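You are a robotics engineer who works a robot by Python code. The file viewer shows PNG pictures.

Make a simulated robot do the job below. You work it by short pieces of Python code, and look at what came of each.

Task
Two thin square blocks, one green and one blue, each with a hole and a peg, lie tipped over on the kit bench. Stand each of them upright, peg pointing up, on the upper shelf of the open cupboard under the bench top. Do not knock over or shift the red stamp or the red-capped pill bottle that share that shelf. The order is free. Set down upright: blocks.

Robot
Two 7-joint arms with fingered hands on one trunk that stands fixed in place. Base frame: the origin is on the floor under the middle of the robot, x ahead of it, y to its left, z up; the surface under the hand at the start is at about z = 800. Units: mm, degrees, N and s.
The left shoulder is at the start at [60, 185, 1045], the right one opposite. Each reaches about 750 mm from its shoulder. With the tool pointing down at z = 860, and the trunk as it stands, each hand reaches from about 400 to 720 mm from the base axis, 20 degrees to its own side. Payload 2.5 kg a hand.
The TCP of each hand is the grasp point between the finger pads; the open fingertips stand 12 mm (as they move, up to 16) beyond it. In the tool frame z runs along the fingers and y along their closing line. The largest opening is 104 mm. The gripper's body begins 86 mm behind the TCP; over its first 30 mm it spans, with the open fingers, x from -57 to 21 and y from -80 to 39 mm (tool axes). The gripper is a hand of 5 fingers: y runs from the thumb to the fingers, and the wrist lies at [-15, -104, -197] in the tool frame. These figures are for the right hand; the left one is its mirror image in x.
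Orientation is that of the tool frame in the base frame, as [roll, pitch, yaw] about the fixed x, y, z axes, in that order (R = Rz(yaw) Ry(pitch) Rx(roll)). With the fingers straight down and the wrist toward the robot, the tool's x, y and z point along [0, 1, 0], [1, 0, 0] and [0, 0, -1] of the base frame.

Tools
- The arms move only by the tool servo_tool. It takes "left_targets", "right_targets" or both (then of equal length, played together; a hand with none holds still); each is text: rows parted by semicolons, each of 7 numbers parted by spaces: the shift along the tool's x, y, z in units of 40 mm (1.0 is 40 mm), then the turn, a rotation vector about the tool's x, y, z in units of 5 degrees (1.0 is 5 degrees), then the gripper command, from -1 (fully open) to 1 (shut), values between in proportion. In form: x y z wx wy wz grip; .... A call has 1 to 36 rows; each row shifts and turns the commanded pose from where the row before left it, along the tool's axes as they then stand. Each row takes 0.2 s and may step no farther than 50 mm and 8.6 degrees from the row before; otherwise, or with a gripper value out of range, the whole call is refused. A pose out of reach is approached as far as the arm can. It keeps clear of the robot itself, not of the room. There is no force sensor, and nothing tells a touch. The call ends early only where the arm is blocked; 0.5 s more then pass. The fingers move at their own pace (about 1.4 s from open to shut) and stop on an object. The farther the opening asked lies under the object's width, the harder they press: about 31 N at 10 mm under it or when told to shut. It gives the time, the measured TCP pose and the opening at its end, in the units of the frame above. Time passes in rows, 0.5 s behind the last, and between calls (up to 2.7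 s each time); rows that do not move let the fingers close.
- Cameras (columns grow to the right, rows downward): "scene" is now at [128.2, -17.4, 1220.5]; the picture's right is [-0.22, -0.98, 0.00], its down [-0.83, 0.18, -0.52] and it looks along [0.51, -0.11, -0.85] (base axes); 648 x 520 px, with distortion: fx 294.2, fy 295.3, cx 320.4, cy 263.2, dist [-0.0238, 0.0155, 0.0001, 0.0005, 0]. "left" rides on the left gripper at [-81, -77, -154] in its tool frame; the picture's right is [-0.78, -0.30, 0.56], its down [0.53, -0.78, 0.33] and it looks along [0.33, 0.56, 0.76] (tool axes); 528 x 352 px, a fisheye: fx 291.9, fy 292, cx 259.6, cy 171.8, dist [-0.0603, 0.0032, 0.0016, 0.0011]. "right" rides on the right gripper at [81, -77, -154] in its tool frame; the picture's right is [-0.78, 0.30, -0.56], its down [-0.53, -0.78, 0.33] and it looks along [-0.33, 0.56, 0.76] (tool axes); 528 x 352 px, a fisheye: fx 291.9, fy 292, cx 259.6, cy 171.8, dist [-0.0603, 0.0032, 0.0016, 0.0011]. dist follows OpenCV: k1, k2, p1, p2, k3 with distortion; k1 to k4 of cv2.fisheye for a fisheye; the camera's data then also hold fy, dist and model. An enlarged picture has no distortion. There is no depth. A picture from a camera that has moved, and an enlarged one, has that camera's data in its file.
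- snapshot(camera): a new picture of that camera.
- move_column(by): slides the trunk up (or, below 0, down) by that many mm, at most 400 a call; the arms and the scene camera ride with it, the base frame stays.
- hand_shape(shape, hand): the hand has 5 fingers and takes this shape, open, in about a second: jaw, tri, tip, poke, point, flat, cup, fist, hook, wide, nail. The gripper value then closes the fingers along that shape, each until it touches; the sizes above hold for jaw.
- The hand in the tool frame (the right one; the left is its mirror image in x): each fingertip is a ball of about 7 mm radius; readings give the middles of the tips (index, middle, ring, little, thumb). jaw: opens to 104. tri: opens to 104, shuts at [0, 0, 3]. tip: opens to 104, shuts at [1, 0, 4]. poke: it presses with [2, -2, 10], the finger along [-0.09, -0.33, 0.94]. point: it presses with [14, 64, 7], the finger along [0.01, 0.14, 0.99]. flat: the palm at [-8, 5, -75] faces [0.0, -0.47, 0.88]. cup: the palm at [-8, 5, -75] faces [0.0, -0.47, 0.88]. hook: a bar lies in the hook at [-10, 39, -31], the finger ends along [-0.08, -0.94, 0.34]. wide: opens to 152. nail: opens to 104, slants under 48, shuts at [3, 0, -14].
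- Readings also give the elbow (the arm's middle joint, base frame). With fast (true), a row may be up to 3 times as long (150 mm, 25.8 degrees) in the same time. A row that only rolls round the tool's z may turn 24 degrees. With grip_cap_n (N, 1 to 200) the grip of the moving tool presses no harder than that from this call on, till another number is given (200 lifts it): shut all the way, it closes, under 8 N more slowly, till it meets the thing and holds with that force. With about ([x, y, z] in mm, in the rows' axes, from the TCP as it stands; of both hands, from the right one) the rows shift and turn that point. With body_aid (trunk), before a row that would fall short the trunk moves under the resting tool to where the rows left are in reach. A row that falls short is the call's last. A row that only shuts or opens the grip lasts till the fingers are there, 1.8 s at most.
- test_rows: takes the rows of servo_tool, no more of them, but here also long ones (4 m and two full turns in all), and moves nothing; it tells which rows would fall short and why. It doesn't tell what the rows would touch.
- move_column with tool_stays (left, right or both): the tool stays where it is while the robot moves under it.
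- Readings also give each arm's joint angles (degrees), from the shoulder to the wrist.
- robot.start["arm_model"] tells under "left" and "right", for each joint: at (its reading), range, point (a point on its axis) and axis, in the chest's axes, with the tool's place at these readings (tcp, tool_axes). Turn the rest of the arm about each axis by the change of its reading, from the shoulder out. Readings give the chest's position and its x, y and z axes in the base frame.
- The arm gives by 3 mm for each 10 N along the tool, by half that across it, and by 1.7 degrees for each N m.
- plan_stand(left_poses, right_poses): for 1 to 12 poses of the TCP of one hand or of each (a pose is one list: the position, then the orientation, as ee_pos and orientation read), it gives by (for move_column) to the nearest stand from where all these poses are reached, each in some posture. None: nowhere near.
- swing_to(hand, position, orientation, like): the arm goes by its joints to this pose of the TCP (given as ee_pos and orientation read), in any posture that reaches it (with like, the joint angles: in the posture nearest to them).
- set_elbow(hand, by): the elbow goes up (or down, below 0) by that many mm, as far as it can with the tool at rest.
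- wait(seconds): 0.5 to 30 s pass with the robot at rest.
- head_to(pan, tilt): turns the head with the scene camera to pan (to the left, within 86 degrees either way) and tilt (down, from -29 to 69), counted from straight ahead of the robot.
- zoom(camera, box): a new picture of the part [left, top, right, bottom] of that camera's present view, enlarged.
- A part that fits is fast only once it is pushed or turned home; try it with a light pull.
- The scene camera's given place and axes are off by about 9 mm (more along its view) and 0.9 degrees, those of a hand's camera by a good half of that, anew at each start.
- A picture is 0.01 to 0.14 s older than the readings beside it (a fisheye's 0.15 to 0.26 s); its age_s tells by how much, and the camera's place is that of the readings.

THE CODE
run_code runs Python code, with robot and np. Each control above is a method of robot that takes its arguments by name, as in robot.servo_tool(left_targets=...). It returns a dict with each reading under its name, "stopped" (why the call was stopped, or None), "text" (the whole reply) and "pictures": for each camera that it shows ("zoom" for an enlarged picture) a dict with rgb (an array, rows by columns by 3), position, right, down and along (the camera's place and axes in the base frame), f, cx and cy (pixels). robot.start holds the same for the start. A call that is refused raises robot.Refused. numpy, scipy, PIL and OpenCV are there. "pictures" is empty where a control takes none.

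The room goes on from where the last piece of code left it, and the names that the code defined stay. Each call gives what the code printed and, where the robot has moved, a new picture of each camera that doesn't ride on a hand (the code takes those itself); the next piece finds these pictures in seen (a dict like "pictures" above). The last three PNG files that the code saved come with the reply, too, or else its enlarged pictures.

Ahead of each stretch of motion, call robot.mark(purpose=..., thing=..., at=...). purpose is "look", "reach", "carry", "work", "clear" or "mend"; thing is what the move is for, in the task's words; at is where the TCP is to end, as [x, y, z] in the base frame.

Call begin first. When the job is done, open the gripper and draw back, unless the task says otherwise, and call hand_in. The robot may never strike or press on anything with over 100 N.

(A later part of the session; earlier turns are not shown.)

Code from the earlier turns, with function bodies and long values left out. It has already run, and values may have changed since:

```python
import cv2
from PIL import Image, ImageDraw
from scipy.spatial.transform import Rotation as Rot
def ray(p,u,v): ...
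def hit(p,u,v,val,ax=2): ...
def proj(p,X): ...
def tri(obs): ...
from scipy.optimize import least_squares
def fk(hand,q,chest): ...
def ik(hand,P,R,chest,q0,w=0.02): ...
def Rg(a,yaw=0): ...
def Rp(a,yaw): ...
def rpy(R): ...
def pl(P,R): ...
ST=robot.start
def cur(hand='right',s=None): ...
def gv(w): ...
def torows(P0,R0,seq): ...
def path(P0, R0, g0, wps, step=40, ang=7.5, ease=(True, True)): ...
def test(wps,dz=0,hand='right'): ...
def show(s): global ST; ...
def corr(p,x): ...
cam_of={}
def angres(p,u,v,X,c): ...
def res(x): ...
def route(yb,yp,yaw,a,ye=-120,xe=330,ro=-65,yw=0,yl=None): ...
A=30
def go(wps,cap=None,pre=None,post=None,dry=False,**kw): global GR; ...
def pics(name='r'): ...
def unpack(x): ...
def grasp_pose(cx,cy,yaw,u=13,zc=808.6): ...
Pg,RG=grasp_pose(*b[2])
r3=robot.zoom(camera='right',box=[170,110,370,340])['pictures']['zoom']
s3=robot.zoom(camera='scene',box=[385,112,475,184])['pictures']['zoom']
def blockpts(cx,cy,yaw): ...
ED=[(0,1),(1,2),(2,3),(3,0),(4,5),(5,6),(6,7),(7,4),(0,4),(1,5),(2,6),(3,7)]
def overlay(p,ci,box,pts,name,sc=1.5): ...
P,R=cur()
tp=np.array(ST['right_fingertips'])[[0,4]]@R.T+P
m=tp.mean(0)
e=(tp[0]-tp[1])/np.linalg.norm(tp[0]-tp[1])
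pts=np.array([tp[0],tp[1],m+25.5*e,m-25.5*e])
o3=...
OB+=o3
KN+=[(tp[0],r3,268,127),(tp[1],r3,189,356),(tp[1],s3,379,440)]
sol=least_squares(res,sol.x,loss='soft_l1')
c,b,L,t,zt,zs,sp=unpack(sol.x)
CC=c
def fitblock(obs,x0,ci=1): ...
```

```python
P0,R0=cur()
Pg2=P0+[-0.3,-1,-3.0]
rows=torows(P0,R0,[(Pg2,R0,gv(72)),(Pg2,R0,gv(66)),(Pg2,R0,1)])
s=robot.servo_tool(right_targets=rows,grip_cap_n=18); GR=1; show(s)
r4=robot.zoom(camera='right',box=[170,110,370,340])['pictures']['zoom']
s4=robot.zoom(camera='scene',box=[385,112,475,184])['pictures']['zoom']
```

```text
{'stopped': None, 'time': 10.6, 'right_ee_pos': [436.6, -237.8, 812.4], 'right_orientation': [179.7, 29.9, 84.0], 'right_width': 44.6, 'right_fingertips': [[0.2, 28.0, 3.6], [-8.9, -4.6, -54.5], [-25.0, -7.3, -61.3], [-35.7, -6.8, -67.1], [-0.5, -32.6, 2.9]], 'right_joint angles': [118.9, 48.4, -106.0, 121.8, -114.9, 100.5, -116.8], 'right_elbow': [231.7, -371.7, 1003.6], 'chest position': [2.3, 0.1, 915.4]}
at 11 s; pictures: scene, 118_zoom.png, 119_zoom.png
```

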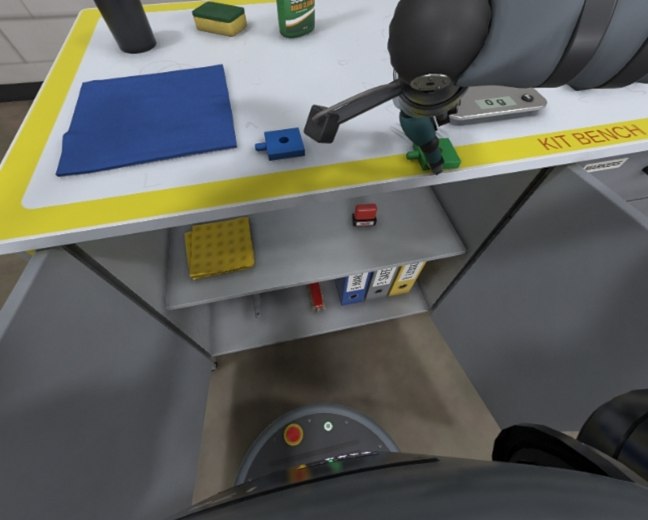

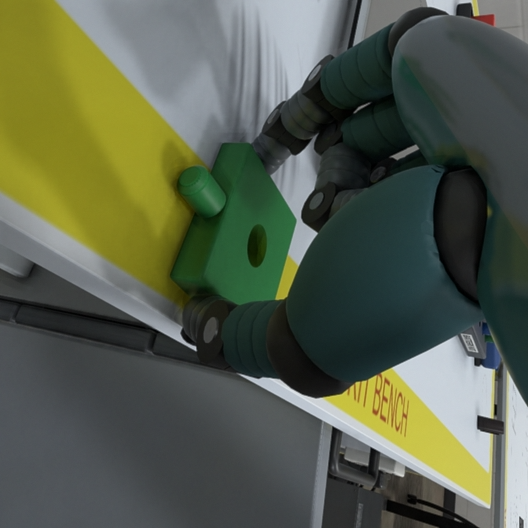

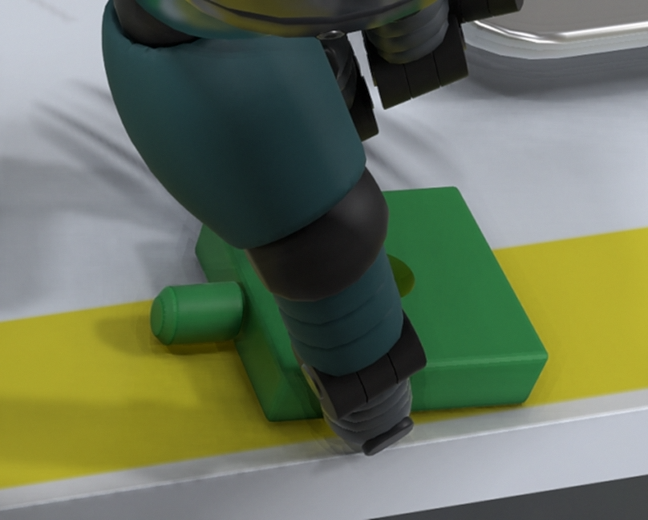

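```python
# rough hand envelope in the tool frame: (x,y,z,radius)
HAND=np.array([[0,33,4,8],[2,45,-15,11],[6,52,-40,12],[10,38,-85,15],[-12,38,-85,15],[-30,33,-82,14],[-45,26,-76,13],[-10,35,-35,11],[-27,30,-40,11],[-42,22,-48,10],
 [0,-35,4,9],[0,-45,-18,12],[0,-50,-55,17],[-15,-30,-120,42],[-15,-70,-153,45],[-15,-104,-197,50],[81,-77,-154,28]],float)
def blk_tool(a=30,u=13):
    a=np.radians(a); ud=np.array([np.cos(a),0,-np.sin(a)]); nd=np.array([-np.sin(a),0,-np.cos(a)]); c=np.array([0,-2,3.5])-u*ud
    return np.array([[*(c+25*i*ud+[0,25*j,0]),7] for i in (-1,1) for j in (-1,1)]+[[*(c+42*ud),7]])
BOX={'top':([400,-1500,765],[1100,340,801]),'shelf':([455,-470,440],[1000,270,463]),'stamp':([580,-275,460],[640,-200,530]),'cloth':([512,55,460],[700,220,475]),'rdoor':([30,-560,100],[430,-480,770]),'blue':([474,-72,800],[527,0,813])}
def clear(seq,held=True,skip=()):
    E=np.vstack([HAND,blk_tool()]) if held else HAND; out={}
    for k,(lo,hi) in BOX.items():
        if k in skip: continue
        best=(1e9,)
        for i,(P,R,g) in enumerate(seq):
            W=E[:,:3]@R.T+P; d=np.linalg.norm(np.maximum(np.maximum(np.array(lo)-W,W-np.array(hi)),0),axis=1)-E[:,3]
            if d.min()<best[0]: best=(round(float(d.min()),1),i,int(d.argmin()))
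        out[k]=best
    return out
P0,R0=cur()
def carry(ye,yw,xe,ro=-60,yaw=62,yp=-15):
    return [(P0+[0,0,35],R0,1),([400,-150,875],Rg(-15,yw/3),1),([xe+8,ye-15,850],Rg(ro+12,yw*.85),1),([xe,ye,780],Rg(ro,yw),1),([xe+5,ye,690],Rg(ro,yw),1),([385,ye,590],Rp(A,84),1),([470,(ye+yp)/2,545],Rp(A,yaw),1)]
for ye in (-20,-50,-80):
  for yw,xe in ((12,320),(18,310)):
    print(ye,yw,xe,end=': '); seq=go(carry(ye,yw,xe),dry=True); print(clear(seq[2:]))
```

```text
-20 12 320: 24 rows; right hand would fall short: row 14 (row 14: joint 4 at its end (1 is at the shoulder); short by 42.0 mm and 6.0 degrees; another posture of the arm reaches the last pose; with body_aid the robot looks for a place from which the rows are in reach)
{'top': (10.3, 12, 2), 'shelf': (35.2, 21, 18), 'stamp': (140.2, 21, 4), 'cloth': (81.5, 21, 18), 'rdoor': (214.7, 14, 15), 'blue': (84.9, 7, 0)}
-20 18 310: 24 rows; every row is in reach
{'top': (13.9, 12, 4), 'shelf': (35.2, 21, 18), 'stamp': (140.2, 21, 4), 'cloth': (81.5, 21, 18), 'rdoor': (210.0, 14, 15), 'blue': (84.8, 6, 0)}
-50 12 320: 24 rows; every row is in reach
{'top': (10.3, 12, 2), 'shelf': (35.2, 21, 18), 'stamp': (131.5, 21, 4), 'cloth': (94.3, 21, 17), 'rdoor': (184.7, 14, 15), 'blue': (85.1, 12, 2)}
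-50 18 310: 24 rows; every row is in reach
{'top': (13.9, 12, 4), 'shelf': (35.2, 21, 18), 'stamp': (131.5, 21, 4), 'cloth': (94.3, 21, 17), 'rdoor': (180.0, 14, 15), 'blue': (87.8, 6, 0)}
-80 12 320: 24 rows; every row is in reach
{'top': (10.3, 12, 2), 'shelf': (35.2, 21, 18), 'stamp': (121.7, 21, 2), 'cloth': (105.5, 21, 17), 'rdoor': (154.7, 14, 15), 'blue': (89.1, 12, 2)}
-80 18 310: 24 rows; every row is in reach
{'top': (13.9, 12, 4), 'shelf': (35.2, 21, 18), 'stamp': (121.7, 21, 2), 'cloth': (105.5, 21, 17), 'rdoor': (150.0, 14, 15), 'blue': (91.4, 6, 0)}
at 11 s; pictures: scene
```

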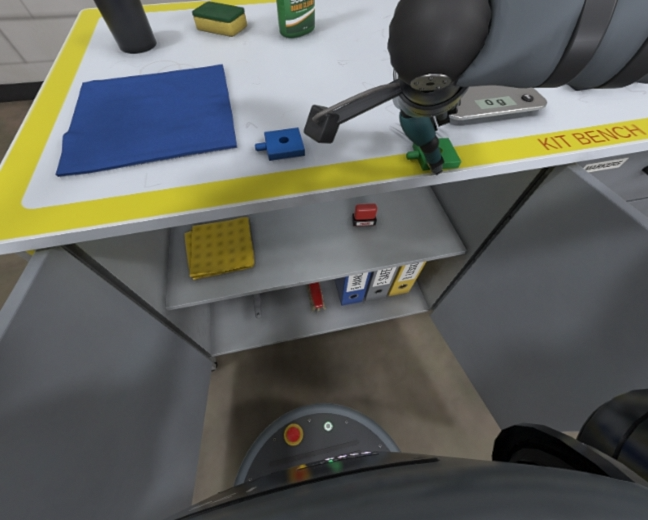

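```python
robot.mark(purpose='carry',thing='green block',at=[525,-15,500])
P0,R0=cur()
seq=go([(P0+[0,3,38],R0,1)],step=20,ease=(True,False))
r5=robot.zoom(camera='right',box=[170,110,370,340])['pictures']['zoom']
s5=robot.zoom(camera='scene',box=[385,85,495,173])['pictures']['zoom']
P0,R0=cur()
def carry(ye,yw,xe,ro=-60,yaw=62,yp=-15):
    return [([385,-160,875],Rg(-10,yw/3),1),([xe+8,ye-15,850],Rg(ro+12,yw*.85),1),([xe,ye,780],Rg(ro,yw),1),([xe+8,ye,690],Rg(ro,yw),1),([375,ye,590],Rp(A,86),1),([470,(ye+yp)/2,550],Rp(A,yaw),1)]
for ye in (-60,-80,-100):
  for yw,xe in ((15,300),(20,295),(25,285)):
    print(ye,yw,xe,end=': '); seq=go(carry(ye,yw,xe),dry=True); print(clear(seq)['top'])
```

```text
3 rows; every row is in reach
{'stopped': None, 'time': 11.6, 'right_ee_pos': [437.4, -233.2, 848.0], 'right_orientation': [-179.9, 29.8, 84.4], 'right_width': 44.1, 'right_fingertips': [[-0.1, 29.4, 4.5], [-8.5, -1.8, -58.4], [-25.6, -3.3, -66.0], [-36.7, -6.4, -71.3], [-0.5, -32.6, 2.9]], 'right_joint angles': [122.7, 47.1, -102.6, 118.3, -109.9, 103.0, -121.2], 'right_elbow': [228.7, -370.6, 1017.7], 'chest position': [3.5, 0.6, 914.0]}
target [ 436.6 -234.8  850.4] [179.7  29.9  84. ]
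-60 15 300: 23 rows; right hand would fall short: row 12 (row 12: joint 4 at its end (1 is at the shoulder); short by 12.0 mm and 3.0 degrees; another posture of the arm reaches the last pose; with body_aid the robot looks for a place from which the rows are in reach)
(26.2, 14, 3)
-60 20 295: 24 rows; every row is in reach
(25.0, 14, 4)
-60 25 285: 25 rows; every row is in reach
(30.6, 14, 4)
-80 15 300: 23 rows; every row is in reach
(26.2, 14, 3)
-80 20 295: 24 rows; right hand would fall short: row 15, 16 (row 15: joint 7 at its end (1 is at the shoulder); short by 24.0 mm and 0.0 degrees; another posture of the arm reaches the last pose; with body_aid the robot looks for a place from which the rows are in reach)
(25.0, 14, 4)
-80 25 285: 25 rows; right hand would fall short: row 15, 16 (row 15: joint 7 at its end (1 is at the shoulder); short by 33.0 mm and 1.0 degrees; another posture of the arm reaches the last pose; with body_aid the robot looks for a place from which the rows are in reach)
(30.6, 14, 4)
-100 15 300: 23 rows; right hand would fall short: row 15, 16, 17, 18 (row 15: joint 3, 7 at its end (1 is at the shoulder); short by 22.0 mm and 1.0 degrees; another posture of the arm reaches the last pose; with body_aid the robot looks for a place from which the rows are in reach)
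(26.2, 14, 3)
-100 20 295: 24 rows; right hand would fall short: row 15, 16, 17, 18, 19 (row 15: joint 3, 7 at its end (1 is at the shoulder); short by 21.0 mm and 0.0 degrees; another posture of the arm reaches the last pose; with body_aid the robot looks for a place from which the rows are in reach)
(25.0, 14, 4)
-100 25 285: 25 rows; right hand would fall short: row 15, 16, 17, 19 (row 15: joint 3, 7 at its end (1 is at the shoulder); short by 29.0 mm and 1.0 degrees; another posture of the arm reaches the last pose; with body_aid the robot looks for a place from which the rows are in reach)
(30.6, 14, 4)
at 12 s; pictures: scene, 130_zoom.png, 131_zoom.png
```

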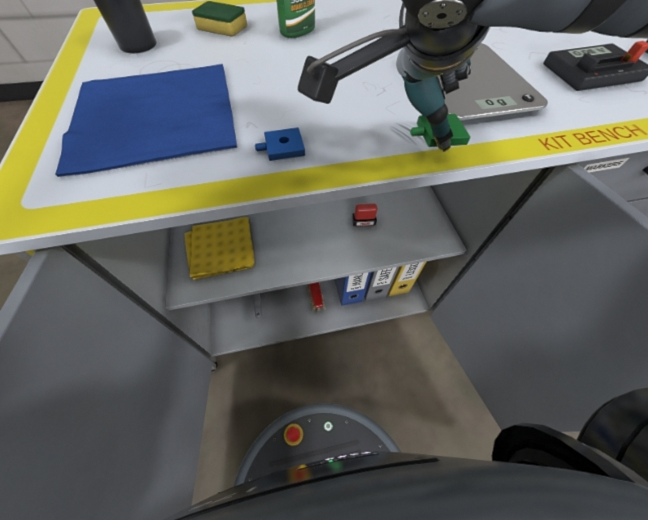

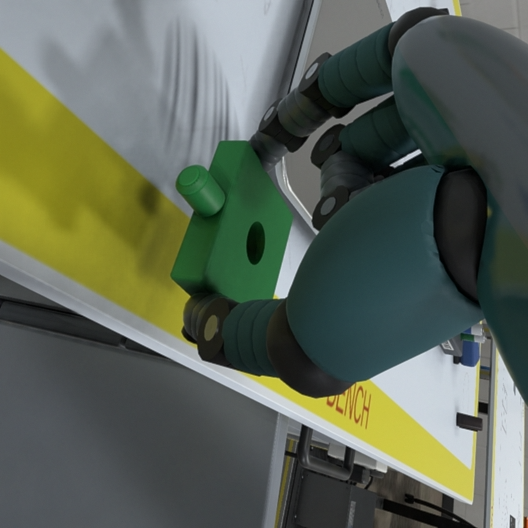

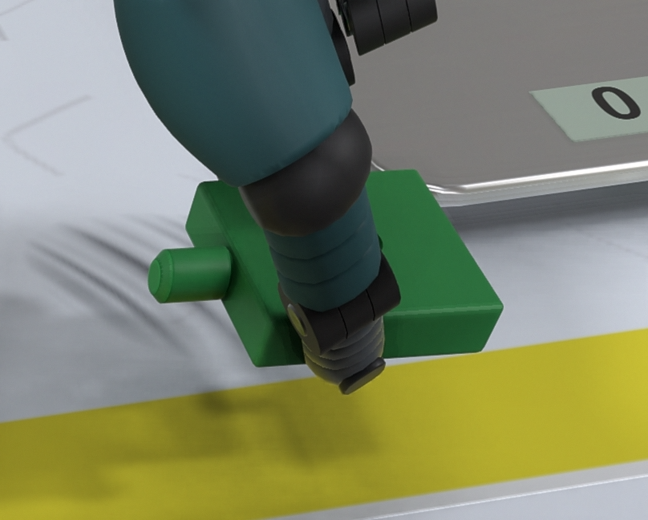

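```python
wp=carry(-55,22,291)
seq=go(wp,dry=True,step=36,ang=7); print(clear(seq))
seq=go(wp,step=36,ang=7)
S6,R6=pics()
Image.fromarray(R6['rgb']).resize((1056,704)).save('r.png')
```

```text
26 rows; every row is in reach
{'top': (27.3, 15, 4), 'shelf': (40.2, 25, 18), 'stamp': (131.9, 25, 4), 'cloth': (97.7, 25, 17), 'rdoor': (172.1, 16, 15), 'blue': (104.1, 7, 0)}
26 rows; every row is in reach
{'stopped': None, 'time': 17.9, 'right_ee_pos': [469.6, -37.1, 548.7], 'right_orientation': [-180.0, -59.8, 61.8], 'right_width': 44.3, 'right_fingertips': [[-0.1, 29.4, 4.5], [-8.5, -1.8, -58.4], [-25.6, -3.3, -66.0], [-36.7, -6.4, -71.3], [0.9, -32.4, 3.6]], 'right_joint angles': [-7.8, 5.4, -13.4, 101.1, -162.9, 26.5, -124.3], 'right_elbow': [42.4, -206.4, 644.9], 'chest position': [1.9, 0.3, 915.9]}
target [470. -35. 550.] [-180.  -60.   62.]
at 18 s; pictures: scene, r.png
```

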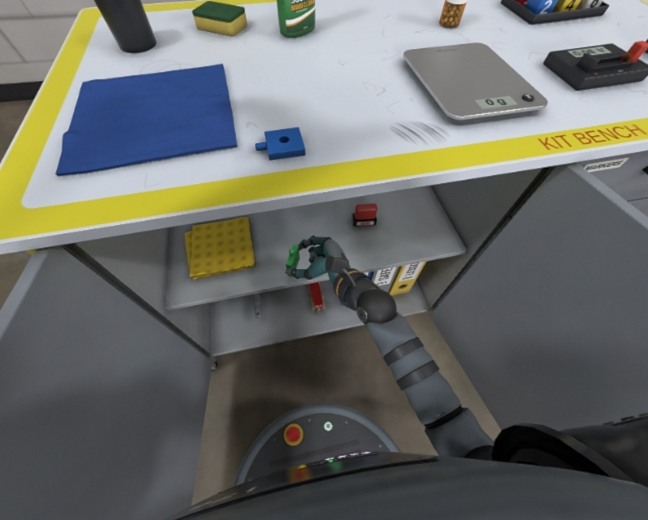

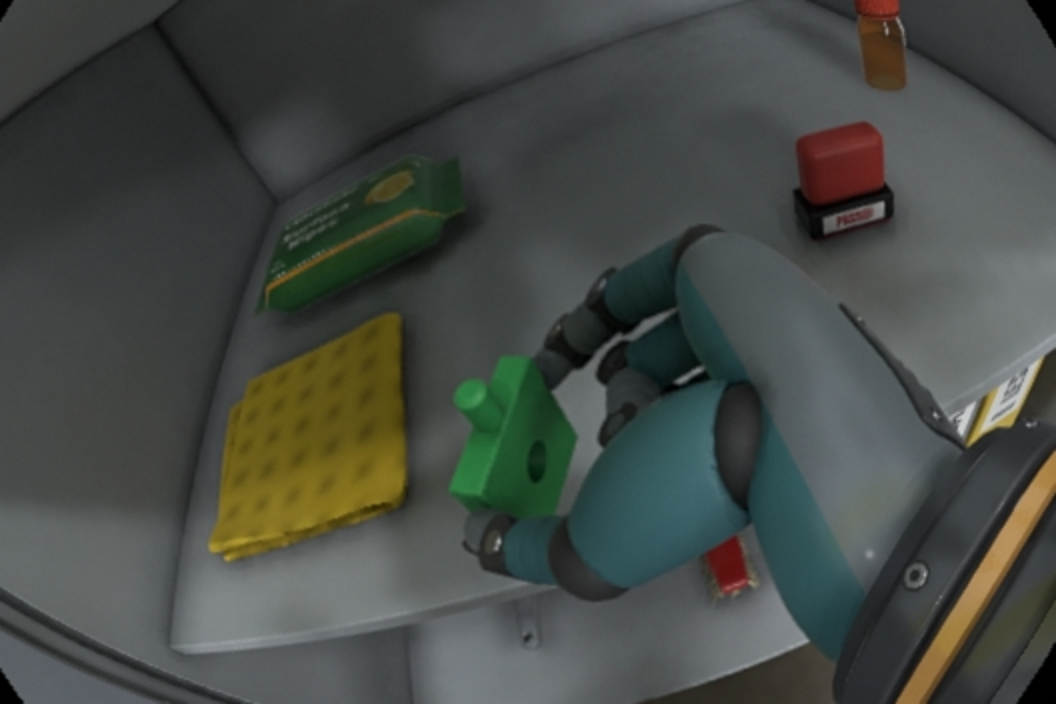

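```python
r6s=robot.zoom(camera='right',box=[385,50,460,125])['pictures']['zoom']
r6c=robot.zoom(camera='right',box=[70,200,220,350])['pictures']['zoom']
r6b=robot.zoom(camera='right',box=[205,165,315,275])['pictures']['zoom']
```

```text
at 18 s; pictures: 148_zoom.png, 149_zoom.png, 150_zoom.png
```

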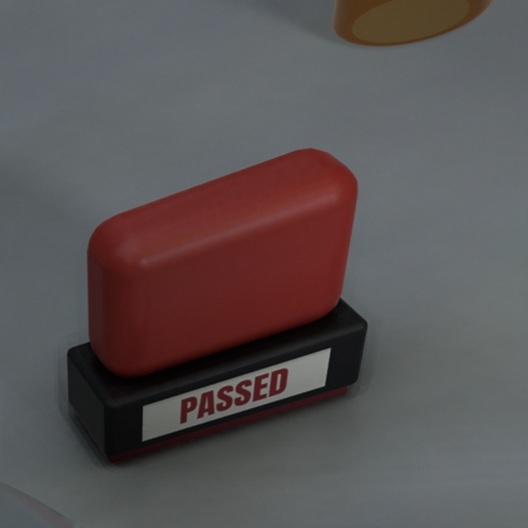

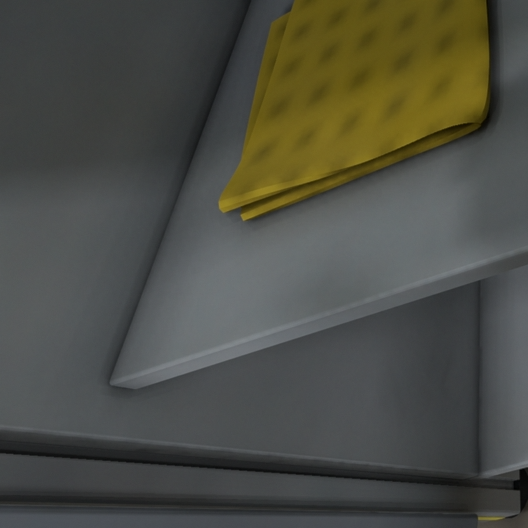

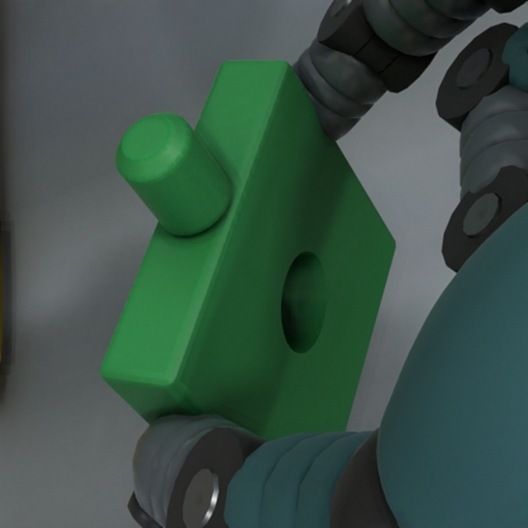

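```python
s6s=robot.zoom(camera='scene',box=[338,193,393,237])['pictures']['zoom']
s6c=robot.zoom(camera='scene',box=[155,225,265,313])['pictures']['zoom']
s6b=robot.zoom(camera='scene',box=[270,228,340,284])['pictures']['zoom']
```

```text
at 18 s; pictures: 151_zoom.png, 152_zoom.png, 153_zoom.png
```

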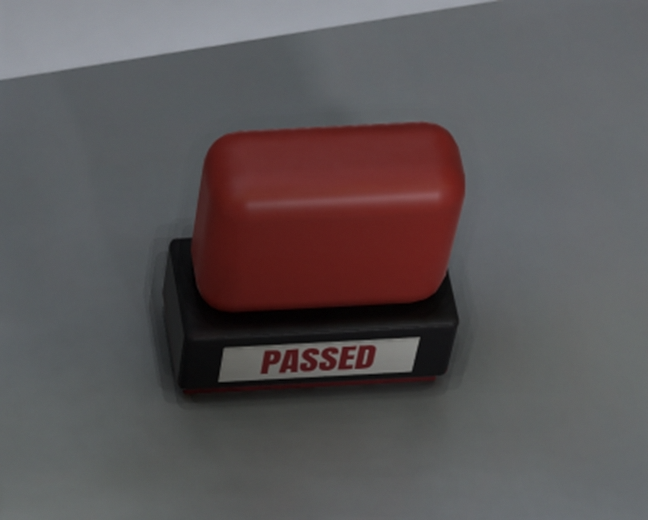

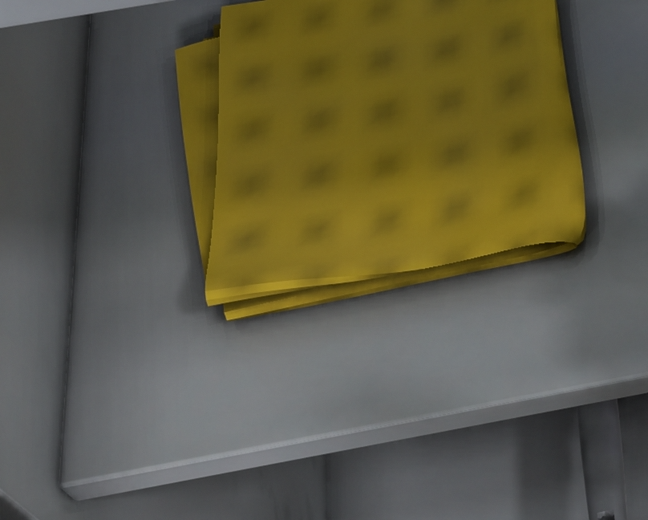

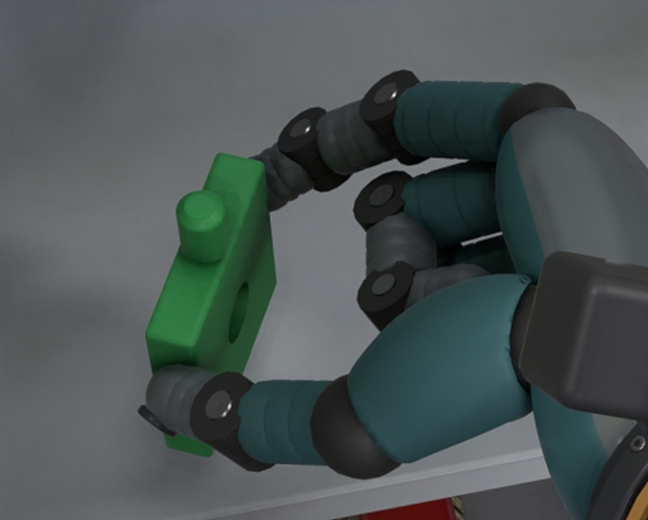

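```python
for p in (s6s,s6c,s6b): cam_of[id(p)]=0
for p in (r6s,r6c,r6b): cam_of[id(p)]=1
def C(p): return corr(p,CC[cam_of[id(p)]])
def T(*obs): return tri([(C(p),u,v) for p,u,v in obs])
for nm,o in dict(shelfcorner=[(r6c,109,381),(s6c,61,485)],shelfcorner_low=[(r6c,135,390),(s6c,76,501)],cloth=[(r6c,243,221),(s6c,227,321)],cloth2=[(r6c,222,213),(s6c,207,305)],
  lab1=[(r6s,143,441),(s6s,218,382)],lab2=[(r6s,325,386),(s6s,413,373)],lab3=[(r6s,143,406),(s6s,224,347)],lab4=[(r6s,330,348),(s6s,419,337)],
  stampbotL=[(r6s,113,463),(s6s,185,395)],stampbotR=[(r6s,346,392),(s6s,433,382)]).items(): print(nm,*T(*o))
# held block: local axes (w toward index, n toward the hand, u up)
def fit6(obs,P0,R0,peg=None):
    def f(x):
        R=Rot.from_rotvec(x[3:6]).as_matrix()@R0; r=[]
        for (w,n,u),p,a,bb in obs:
            loc=np.array([w*L/2,n*t/2,u*L/2]) if u!='peg' else np.array([0,0,L/2+x[6]])
            e,nn=angres(p,a,bb,x[:3]+R@loc+(x[7:10] if cam_of[id(p)]==0 else 0),CC); r+=list(e*nn/.3)
        return r+[(x[6]-18)/3]+list(x[7:10]/3)
    s=least_squares(f,np.r_[P0,0,0,0,18,0,0,0]); R=Rot.from_rotvec(s.x[3:6]).as_matrix()@R0
    return s.x[:3],R,s.x[6:],np.sqrt(np.mean(s.fun**2))
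def Rblk(yaw):
    y=np.radians(yaw); w=np.array([np.sin(y),-np.cos(y),0]); n=-np.array([np.cos(y),np.sin(y),0]); return np.stack([w,n,[0,0,1]],1)
oR=[((1,-1,1),r6b,222,60),((1,1,1),r6b,289,61),((-1,-1,1),r6b,101,375),((-1,1,1),r6b,175,386),((1,1,-1),r6b,397,243),((0,1,0),r6b,303,302),((0,0,'peg'),r6b,148,140)]
oS=[((1,-1,1),s6b,217,153),((1,1,1),s6b,265,162),((-1,-1,1),s6b,145,334),((-1,1,1),s6b,196,347),((1,1,-1),s6b,276,281),((-1,-1,-1),s6b,165,446),((-1,1,-1),s6b,210,457),((0,1,0),s6b,239,312),((0,0,'peg'),s6b,201,208)]
P6,R6t=cur()
for o in (oR,oS,oR+oS):
    pb,Rb,ex,rms=fit6(o,P6-[0,0,13],Rblk(62)); print(pb,'up',np.degrees(Rb[:,2][:2]),'lean along n,w',np.degrees(Rb[:,2]@Rblk(62)[:,[1,0]]),'w',np.degrees(np.arctan2(Rb[1,0],Rb[0,0])),ex,rms)
```

```text
shelfcorner [464.1 270.3 455.3] [0.1 0.1]
shelfcorner_low [462.8 270.7 440.8] [0.5 0.5]
cloth [521.  206.4 459.4] [0.4 0.4]
cloth2 [523.3 210.5 469.7] [0.7 0.7]
lab1 [ 602.1 -221.9  450.1] [0.4 0.4]
lab2 [ 594.3 -266.1  450.9] [0.4 0.4]
lab3 [ 602.5 -222.   462.2] [0.3 0.3]
lab4 [ 594.4 -265.6  463.7] [0.6 0.6]
stampbotL [ 606.  -215.8  442.3] [0.2 0.2]
stampbotR [ 594.  -271.7  446.3] [0.6 0.6]
[471.7 -32.8 534.2] up [-0.2 -0.7] lean along n,w [0.8 0.1] w -27.24768544638854 [16.3  0.   0.   0. ] 0.23524868440017624
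[471.6 -32.8 538.2] up [-0.4 -0.5] lean along n,w [ 0.6 -0.2] w -27.816357015476648 [15.9 -0.   0.  -0. ] 0.5665064176023139
[472.  -32.7 534. ] up [-0.4 -0.6] lean along n,w [ 0.7 -0.1] w -27.647444723184993 [16.2  0.5 -0.   2.8] 0.5270914786975684
at 18 s; pictures: none, as the robot has not moved
```

```python
def shelf_fit(frames,pts,zknown):
    # frames: list of lists of pictures that share one arm pose; pts: name -> obs ; zknown: name -> height over the shelf
    fid={id(p):i for i,f in enumerate(frames) for p in f}; nf=len(frames); names=list(pts)
    def f(x):
        zs=x[0]; fx=x[1:1+6*nf].reshape(nf,6); X=x[1+6*nf:].reshape(-1,3); r=[]
        for k,Xk in zip(names,X):
            for p,u,v in pts[k]:
                o,d=ray(corr(C(p),fx[fid[id(p)]]),u,v); r+=list(np.cross(d,Xk-o)/0.5)
            if k in zknown: r.append((Xk[2]-zs-zknown[k][0])/zknown[k][1])
        return np.r_[r,(fx/[1.5,1.5,1.5,.35,.35,.35]).ravel()]
    x0=np.r_[450,np.zeros(6*nf),np.concatenate([T(*pts[k])[0] for k in names])]
    s=least_squares(f,x0); sd=np.sqrt(np.linalg.inv(s.jac.T@s.jac)[0,0])
    return s.x[0],sd,s.x[1:1+6*nf].reshape(nf,6).round(2),dict(zip(names,s.x[1+6*nf:].reshape(-1,3)))
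SP=dict(shelfcorner=[(r6c,109,381),(s6c,61,485)],cloth=[(r6c,243,221),(s6c,227,321)],
  lab1=[(r6s,143,441),(s6s,218,382)],lab2=[(r6s,325,386),(s6s,413,373)],lab3=[(r6s,143,406),(s6s,224,347)],lab4=[(r6s,330,348),(s6s,419,337)],
  stampbotL=[(r6s,113,463),(s6s,185,395)],stampbotR=[(r6s,346,392),(s6s,433,382)],peg=[(r6b,148,140),(s6b,201,208)],hole=[(r6b,303,302),(s6b,239,312)])
ZK=dict(shelfcorner=(-0.5,1),cloth=(2,1.5),stampbotL=(0,1.5),stampbotR=(0,1.5),lab1=(5,1.5),lab2=(5,1.5))
print(shelf_fit([[r6s,r6c,r6b],[s6s,s6c,s6b]],SP,ZK))
Rfix=Rot.from_rotvec(np.cross(Rb[:,2],[0,0,1])).as_matrix()
for yaw in (62,68):
  for P in ([530,-15],[530,-30]):
    Rt=Rot.from_euler('z',yaw-62,degrees=True).as_matrix()@Rfix@R6t
    print(yaw,P,end=' ');seq=go([([P[0]-10,P[1]-3,520],Rt,1),([*P,503],Rt,1),([*P,486],Rt,1)],dry=True,step=25)
```

```text
(np.float64(453.69805509008), np.float64(2.864282340350175), array([[ 0.1, -0.2, -0. , -0. ,  0. , -0.1],
       [-0.1,  0.2,  0. , -0.1, -0.1,  0.1]]), {'shelfcorner': array([464.6, 272.9, 452.9]), 'cloth': array([522.2, 208.9, 456.4]), 'lab1': array([ 593.4, -217.2,  458.9]), 'lab2': array([ 586.8, -260.9,  458.6]), 'lab3': array([ 593.8, -217.3,  470.7]), 'lab4': array([ 587.4, -260.8,  470.5]), 'stampbotL': array([ 595.4, -210.3,  453.5]), 'stampbotR': array([ 586.8, -266.5,  453.7]), 'peg': array([474.6, -32.1, 572.7]), 'hole': array([471.8, -37. , 531. ])})
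62 [530, -15] 6 rows; every row is in reach
62 [530, -30] 6 rows; every row is in reach
68 [530, -15] 6 rows; every row is in reach
68 [530, -30] 6 rows; every row is in reach
at 18 s; pictures: scene
```

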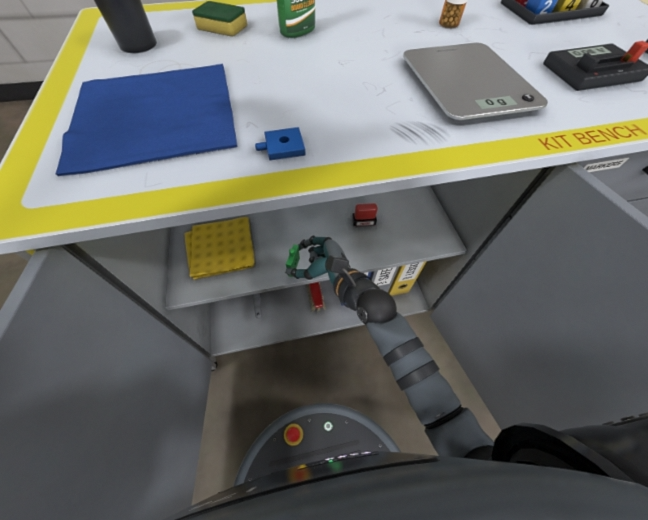

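```python
Rt=Rfix@R6t
seq=go([([520,-23,522],Rt,1),([530,-20,503],Rt,1)],step=25)
r7b=robot.zoom(camera='right',box=[205,165,315,275])['pictures']['zoom']
S7,R7=pics()
s7b=robot.zoom(camera='scene',box=[262,220,332,276])['pictures']['zoom']
Image.fromarray(R7['rgb']).resize((1056,704)).save('r.png');Image.fromarray(r7b['rgb']).save('a.png');Image.fromarray(s7b['rgb']).save('b.png')
```

```text
6 rows; every row is in reach
{'stopped': None, 'time': 19.5, 'right_ee_pos': [529.2, -19.3, 503.8], 'right_orientation': [179.9, -59.4, 62.0], 'right_width': 44.3, 'right_fingertips': [[-0.1, 29.4, 4.5], [-8.5, -1.8, -58.4], [-25.6, -3.3, -66.0], [-36.7, -6.4, -71.3], [0.9, -32.4, 3.6]], 'right_joint angles': [6.9, 3.3, -17.5, 75.9, -160.2, 15.9, -125.5], 'right_elbow': [112.1, -195.5, 649.1], 'chest position': [2.4, 0.4, 915.9]}
target [530. -20. 503.] [-179.9  -59.1   61.7]
at 20 s; pictures: scene, r.png, a.png, b.png
```

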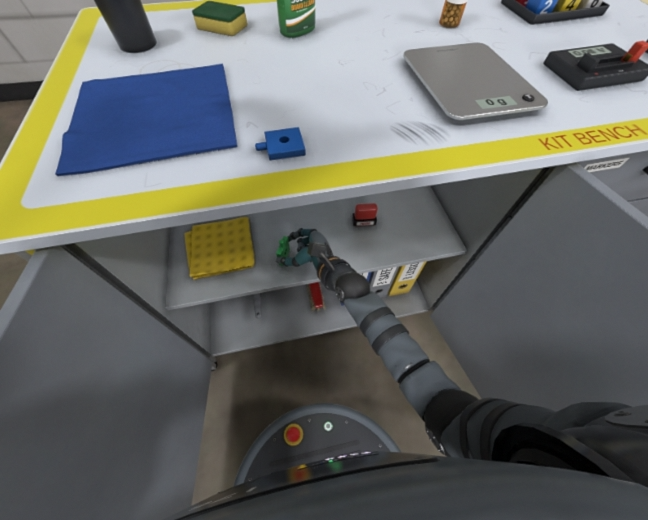

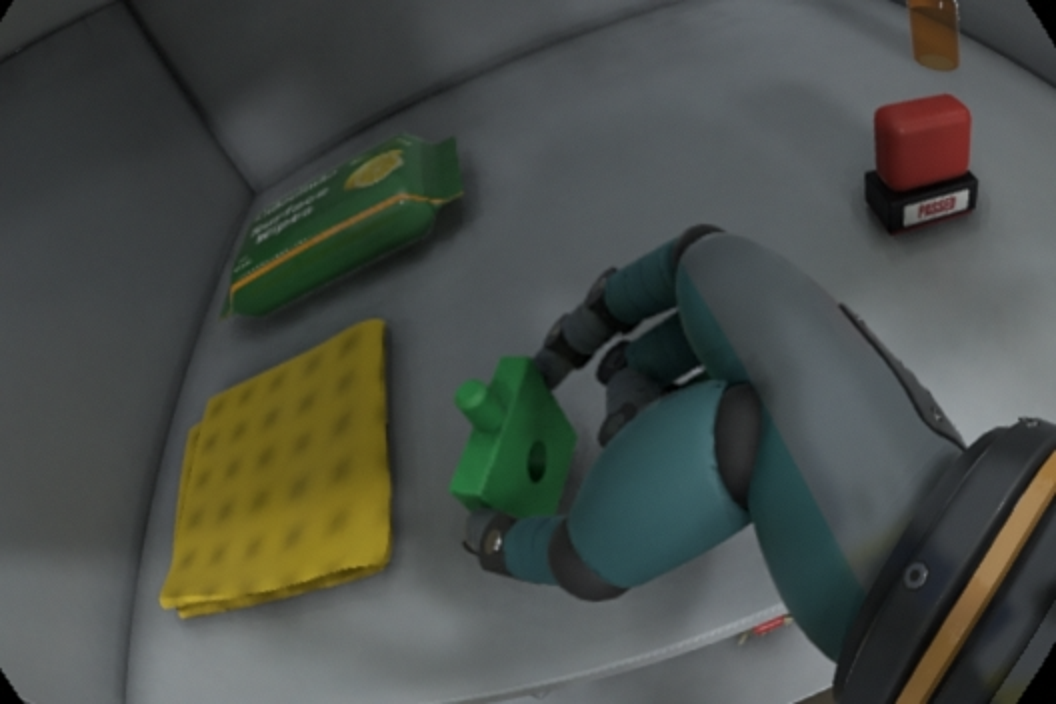

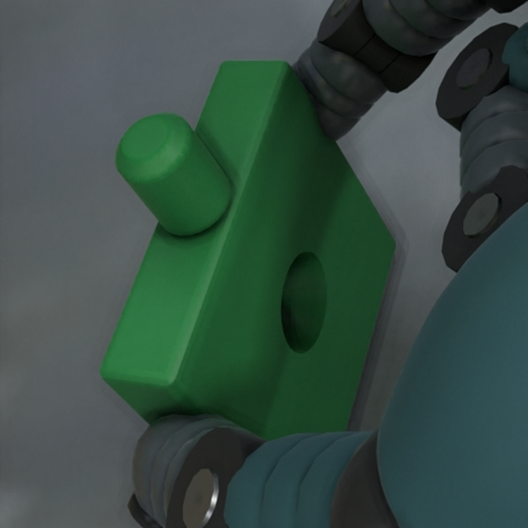

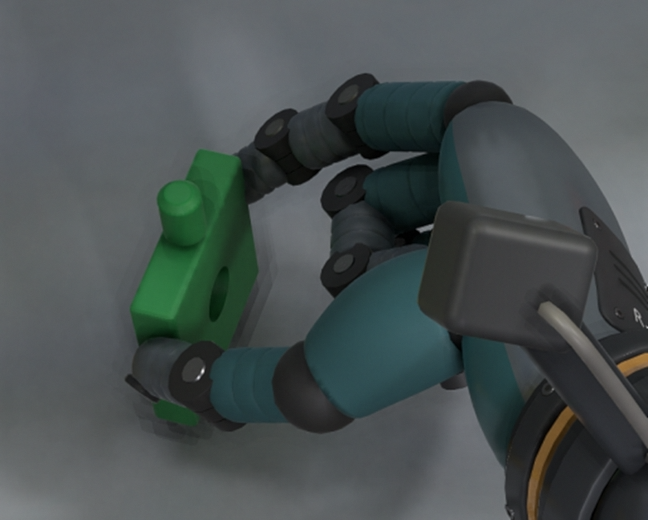

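```python
r7s=robot.zoom(camera='right',box=[422,42,500,120])['pictures']['zoom']
r7c=robot.zoom(camera='right',box=[70,200,210,340])['pictures']['zoom']
for p in (r7s,r7c,r7b,R7): cam_of[id(p)]=1
for p in (s7b,S7): cam_of[id(p)]=0
```

```text
at 20 s; pictures: 166_zoom.png, 167_zoom.png
```

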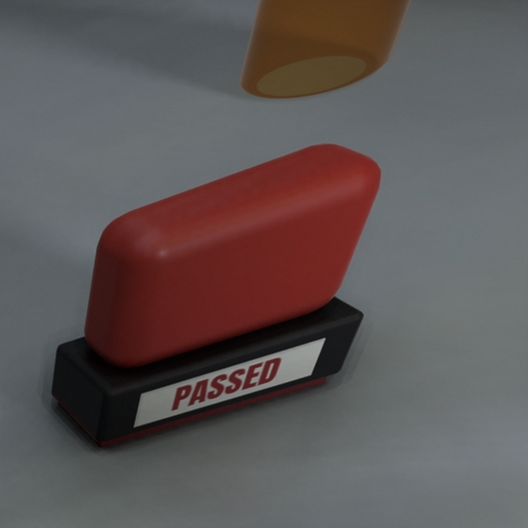

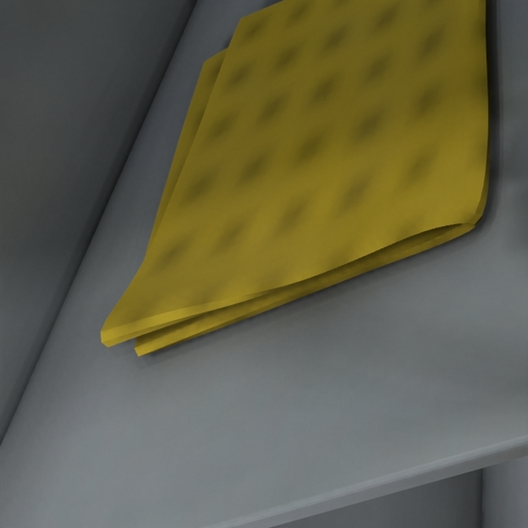

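```python
SP2={k:list(v) for k,v in SP.items()}
SP2['cloth']+=[(r7c,139,357)]
SP2['cloth2']=[(r6c,222,213),(s6c,207,305),(r7c,107,347)]
SP2['clothback']=[(r6c,271,22),(s6c,175,49),(r7c,203,62)]
SP2['lab1']+=[(r7s,133,427)];SP2['lab2']+=[(r7s,311,375)];SP2['lab3']+=[(r7s,140,393)];SP2['lab4']+=[(r7s,325,338)]
SP2['stampbotL']+=[(r7s,103,449)];SP2['stampbotR']+=[(r7s,325,383)]
SP2['peg7']=[(r7b,148,141),(s7b,181,197)];SP2['hole7']=[(r7b,303,302),(s7b,219,293)];SP2['foot7']=[(r7b,397,244),(s7b,259,271)];SP2['top7']=[(r7b,289,62),(s7b,240,157)]
o=shelf_fit([[r6s,r6c,r6b],[r7s,r7c,r7b],[s6s,s6c,s6b,s7b]],SP2,ZK); print(*o,sep='\n')
for k in ('cloth','cloth2','lab1','stampbotL','stampbotR'): print(k,T(*SP2[k]),T(SP2[k][0],SP2[k][2])[0])
oR7=[((1,-1,1),r7b,222,61),((1,1,1),r7b,289,62),((-1,-1,1),r7b,101,375),((-1,1,1),r7b,175,386),((1,1,-1),r7b,397,244),((0,1,0),r7b,303,302),((0,0,'peg'),r7b,148,141)]
pb,Rb,ex,rms=fit6(oR7,cur()[0]-[0,0,13],Rblk(62)); print(pb,np.degrees(Rb[:,2]@Rblk(62)[:,[1,0]]),rms)
print('bottle',T((r6s,412,18),(r7s,311,76)))
```

```text
453.0997619884018
1.9513059894648201
[[ 0.5 -0.5  0.2 -0.  -0.  -0.2]
 [-0.6  0.6 -0.2  0.2  0.3  0.1]
 [ 0.1 -0.1  0.  -0.1 -0.1 -0. ]]
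{'shelfcorner': array([464.4, 272.3, 452.4]), 'cloth': array([522.1, 208.4, 456. ]), 'lab1': array([ 594.9, -217.9,  458.3]), 'lab2': array([ 588.3, -261.8,  458.1]), 'lab3': array([ 595. , -217.9,  470.5]), 'lab4': array([ 588.3, -261.4,  470.5]), 'stampbotL': array([ 596.7, -211.1,  452.8]), 'stampbotR': array([ 588.7, -267.7,  452.6]), 'peg': array([474.9, -32.5, 572.7]), 'hole': array([472. , -37.6, 531.1]), 'cloth2': array([524.2, 212.3, 466.8]), 'clothback': array([664.7, 229.9, 461.8]), 'peg7': array([532.9, -15.4, 531.7]), 'hole7': array([531.6, -20.1, 488.9]), 'foot7': array([554.4, -32. , 462.6]), 'top7': array([555.7, -31.8, 512.9])}
cloth (array([520.6, 206.2, 459.1]), array([0.1, 0.9, 1. ])) [518.8 203.3 461.1]
cloth2 (array([522.9, 210.4, 469.5]), array([0.2, 1.2, 1.1])) [521.5 208.5 470.4]
lab1 (array([ 600.4, -221.1,  452.3]), array([0.6, 0.4, 0.3])) [ 600.2 -221.1  452.2]
stampbotL (array([ 603. , -214.6,  445.6]), array([0.5, 0.6, 0.4])) [ 600.1 -212.7  448.3]
stampbotR (array([ 593.7, -271.5,  446.7]), array([0.6, 0.5, 0.1])) [ 594.7 -272.9  445.2]
[532.7 -15.4 490.6] [0.2 0.2] 0.2689223043399151
bottle (array([ 763.1, -409.9,  439.5]), array([0.9, 0.9]))
at 20 s; pictures: none, as the robot has not moved
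```

```python
P0,R0=cur(); P7=P0.copy()
rows=torows(P0,R0,[(P0+[0,0,-d],R0,1) for d in (4,8,10.5,12.5)])
s=robot.servo_tool(right_targets=rows); show(s)
r8b=robot.zoom(camera='right',box=[205,165,315,275])['pictures']['zoom']
s8b=robot.zoom(camera='scene',box=[262,220,332,276])['pictures']['zoom']
cam_of[id(r8b)]=1;cam_of[id(s8b)]=0
```

```text
{'stopped': None, 'time': 20.6, 'right_ee_pos': [529.8, -18.9, 493.3], 'right_orientation': [179.5, -59.4, 62.2], 'right_width': 44.3, 'right_fingertips': [[-0.1, 29.4, 4.5], [-8.5, -1.8, -58.4], [-25.6, -3.3, -66.0], [-36.7, -6.4, -71.3], [0.9, -32.4, 3.6]], 'right_joint angles': [8.0, 3.7, -18.8, 72.2, -159.0, 12.7, -125.6], 'right_elbow': [118.6, -197.0, 650.8], 'chest position': [1.9, 0.4, 916.0]}
at 21 s; pictures: scene, 169_zoom.png, 170_zoom.png
```

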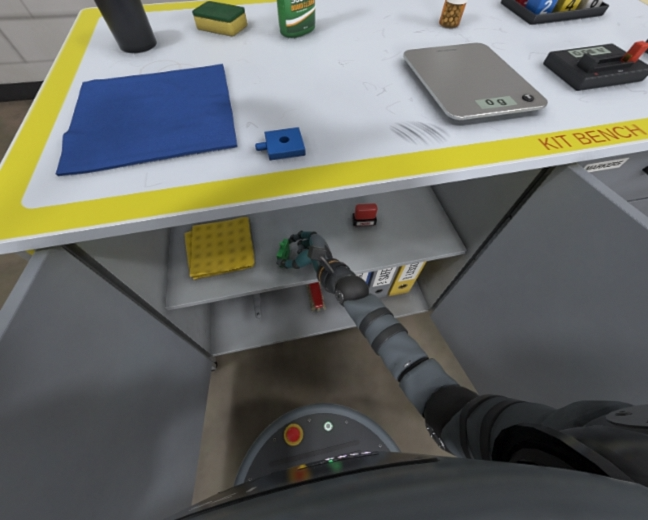

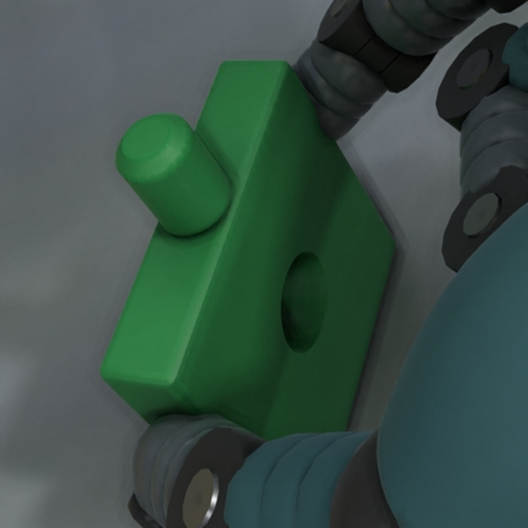

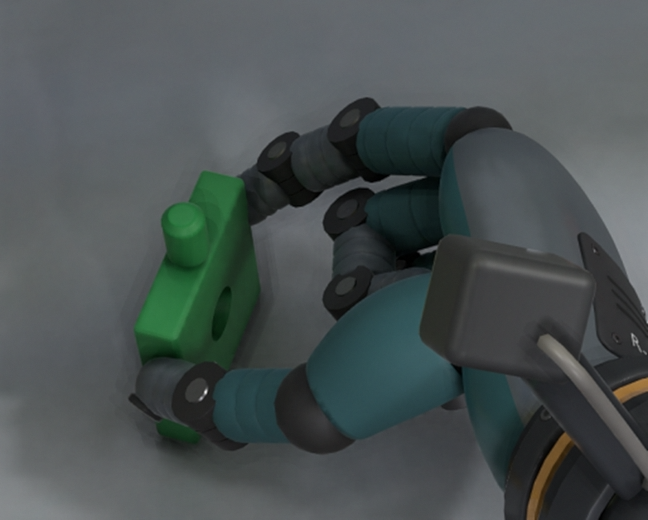

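```python
def shift(p1,p2,box):
    l,tp_,r,bt=box
    g1=cv2.cvtColor(p1['rgb'],cv2.COLOR_RGB2LAB)[...,1].astype(np.float32); g2=cv2.cvtColor(p2['rgb'],cv2.COLOR_RGB2LAB)[...,1].astype(np.float32)
    m=cv2.matchTemplate(g2,g1[tp_:bt,l:r],cv2.TM_CCOEFF_NORMED); y,x=np.unravel_index(m.argmax(),m.shape)
    dx=.5*(m[y,x-1]-m[y,x+1])/(m[y,x-1]-2*m[y,x]+m[y,x+1]); dy=.5*(m[y-1,x]-m[y+1,x])/(m[y-1,x]-2*m[y,x]+m[y+1,x])
    return np.array([x+dx-l,y+dy-tp_]),m.max()
print(shift(s7b,s8b,(125,140,262,340)))
X=np.array([533,-15,510.])
for d in (10,12.5): print(d,proj(C(s8b),X-[0,0,d])-proj(C(s7b),X))
print(s7b['position'],s8b['position'])
print('model fk',fk('right',ST['right_joint angles'],np.array(ST['chest position']))[0],fk('right',[6.9, 3.3, -17.5, 75.9, -160.2, 15.9, -125.5],np.array([2.4, 0.4, 915.9]))[0])
s8f=robot.zoom(camera='scene',box=[272,250,298,271])
```

```text
(array([ 3.2, 21.6]), np.float32(0.98873824))
10 [[ 4.3 22.1]]
12.5 [[ 5.4 27.6]]
[ 127.7  -15.9 1090.2] [ 127.1  -15.9 1090.4]
model fk [528.5 -18.4 497.7] [527.3 -18.6 508. ]
at 21 s; pictures: 172_zoom.png
```

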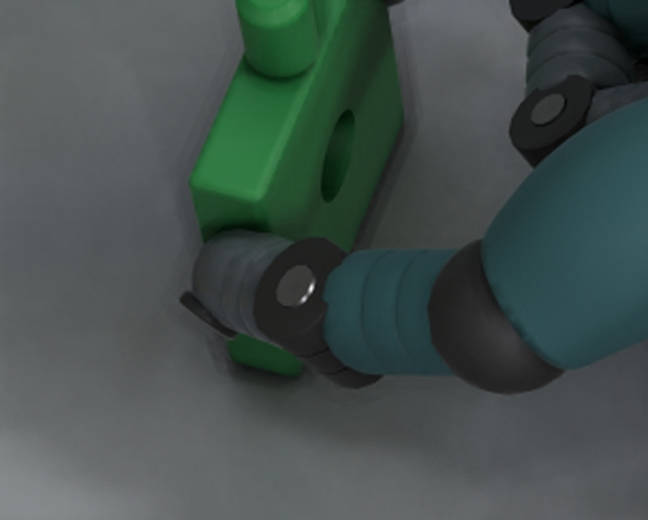

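```python
def shiftg(p1,p2,box):
    l,tp_,r,bt=box
    g1=cv2.cvtColor(p1['rgb'],cv2.COLOR_RGB2GRAY).astype(np.float32); g2=cv2.cvtColor(p2['rgb'],cv2.COLOR_RGB2GRAY).astype(np.float32)
    m=cv2.matchTemplate(g2,g1[tp_:bt,l:r],cv2.TM_CCOEFF_NORMED); y,x=np.unravel_index(m.argmax(),m.shape)
    dx=.5*(m[y,x-1]-m[y,x+1])/(m[y,x-1]-2*m[y,x]+m[y,x+1]); dy=.5*(m[y-1,x]-m[y+1,x])/(m[y-1,x]-2*m[y,x]+m[y+1,x])
    return np.array([x+dx-l,y+dy-tp_]),m.max()
print(shiftg(s7b,s8b,(415,195,600,370)))
X=np.array(r7b['position'])+[0,0,15]
for d in (10,12.5): print(d,proj(C(s8b),X-[0,0,d])-proj(C(s7b),X))
print(r7b['position'],r8b['position'])
```

```text
(array([-0.4, 33.3]), np.float32(0.8797277))
10 [[ 1.2 30.4]]
12.5 [[ 1.6 38. ]]
[418.6 -63.3 652.6] [418.5 -61.8 640.8]
at 21 s; pictures: none, as the robot has not moved
```

```python
robot.mark(purpose='clear',thing='green block',at=[500,-75,510])
P0,R0=cur()
rows=torows(P0,R0,[(P0,R0,gv(48)),(P0,R0,gv(58)),(P0,R0,gv(74))])
s=robot.servo_tool(right_targets=rows); GR=gv(74); show(s)
r9b=robot.zoom(camera='right',box=[205,165,315,275])['pictures']['zoom']
s9b=robot.zoom(camera='scene',box=[262,220,332,276])['pictures']['zoom']
cam_of[id(r9b)]=1;cam_of[id(s9b)]=0
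```

```text
{'stopped': None, 'time': 22.3, 'right_ee_pos': [530.5, -19.8, 490.7], 'right_orientation': [179.8, -59.2, 62.0], 'right_width': 72.5, 'right_fingertips': [[0.5, 43.8, 3.3], [-8.8, -3.8, -46.8], [-24.5, -7.7, -56.1], [-37.3, -8.0, -63.5], [0.1, -45.2, 3.3]], 'right_joint angles': [8.0, 3.7, -18.8, 72.1, -159.0, 12.8, -125.6], 'right_elbow': [118.6, -197.0, 650.8], 'chest position': [2.3, 0.4, 915.9]}
at 22 s; pictures: scene, 174_zoom.png, 175_zoom.png
```

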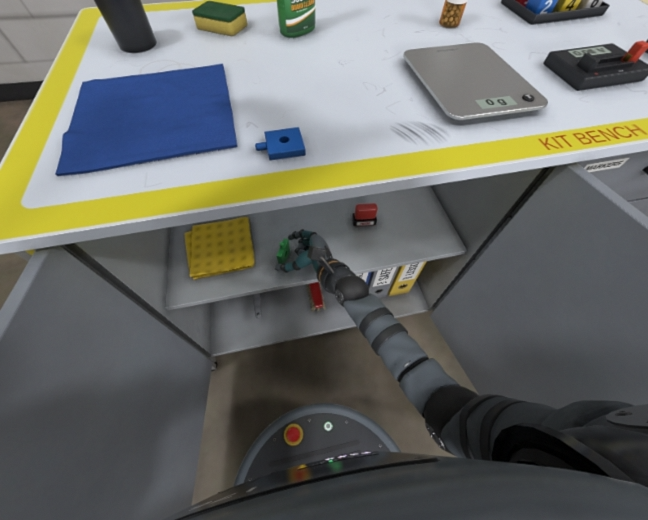

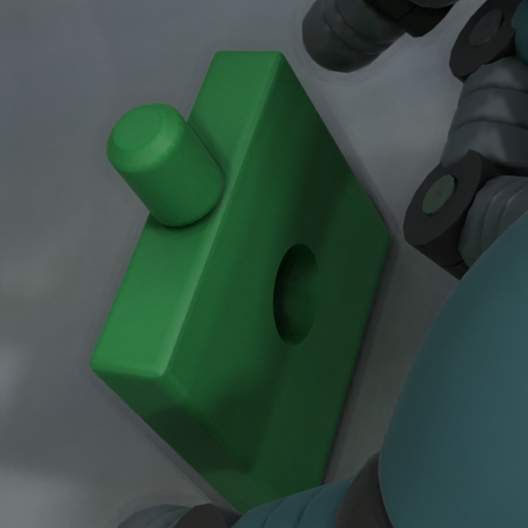

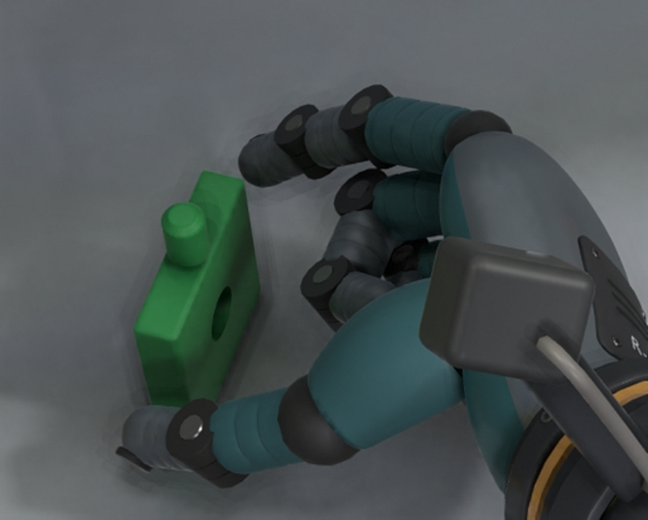

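```python
P0,R0=cur()
PGREEN=P0.copy()
BOX['shelf']=([460,-470,436],[1000,272,453]); BOX['green']=([506,-36,453],[559,4,522]); BOX['cloth']=([512,55,450],[700,220,470])
HANDC=HAND.copy(); HANDO=HAND.copy(); HANDO[0,1]=44;HANDO[1,1]=53;HANDO[2,1]=57;HANDO[10,1]=-45;HANDO[11,1]=-52
Pb,RB=grasp_pose(500.7,-46,-0.1,zc=807.3); print(Pb)
g=gv(74)
wp=[(P0+[-21,-40,9],R0,g),([440,-75,545],Rp(A,70),g),([368,-58,595],Rp(A,88),g),([295,-55,690],Rg(-60,22),g),([286,-55,780],Rg(-60,22),g),([296,-60,850],Rg(-48,19),g),([400,-45,876],Rg(-5,6),g),(Pb+[0,14,28],RB,g)]
HAND=HANDO
seq=go(wp,dry=True,step=38,ang=7.2); print(clear(seq,held=False))
```

```text
[501.2 -31.4 811. ]
27 rows; every row is in reach
{'top': (25.5, 26, 10), 'shelf': (18.7, 0, 9), 'stamp': (78.2, 1, 4), 'cloth': (69.2, 0, 10), 'rdoor': (171.3, 9, 15), 'blue': (19.7, 26, 10), 'green': (11.5, 0, 10)}
at 22 s; pictures: scene
```

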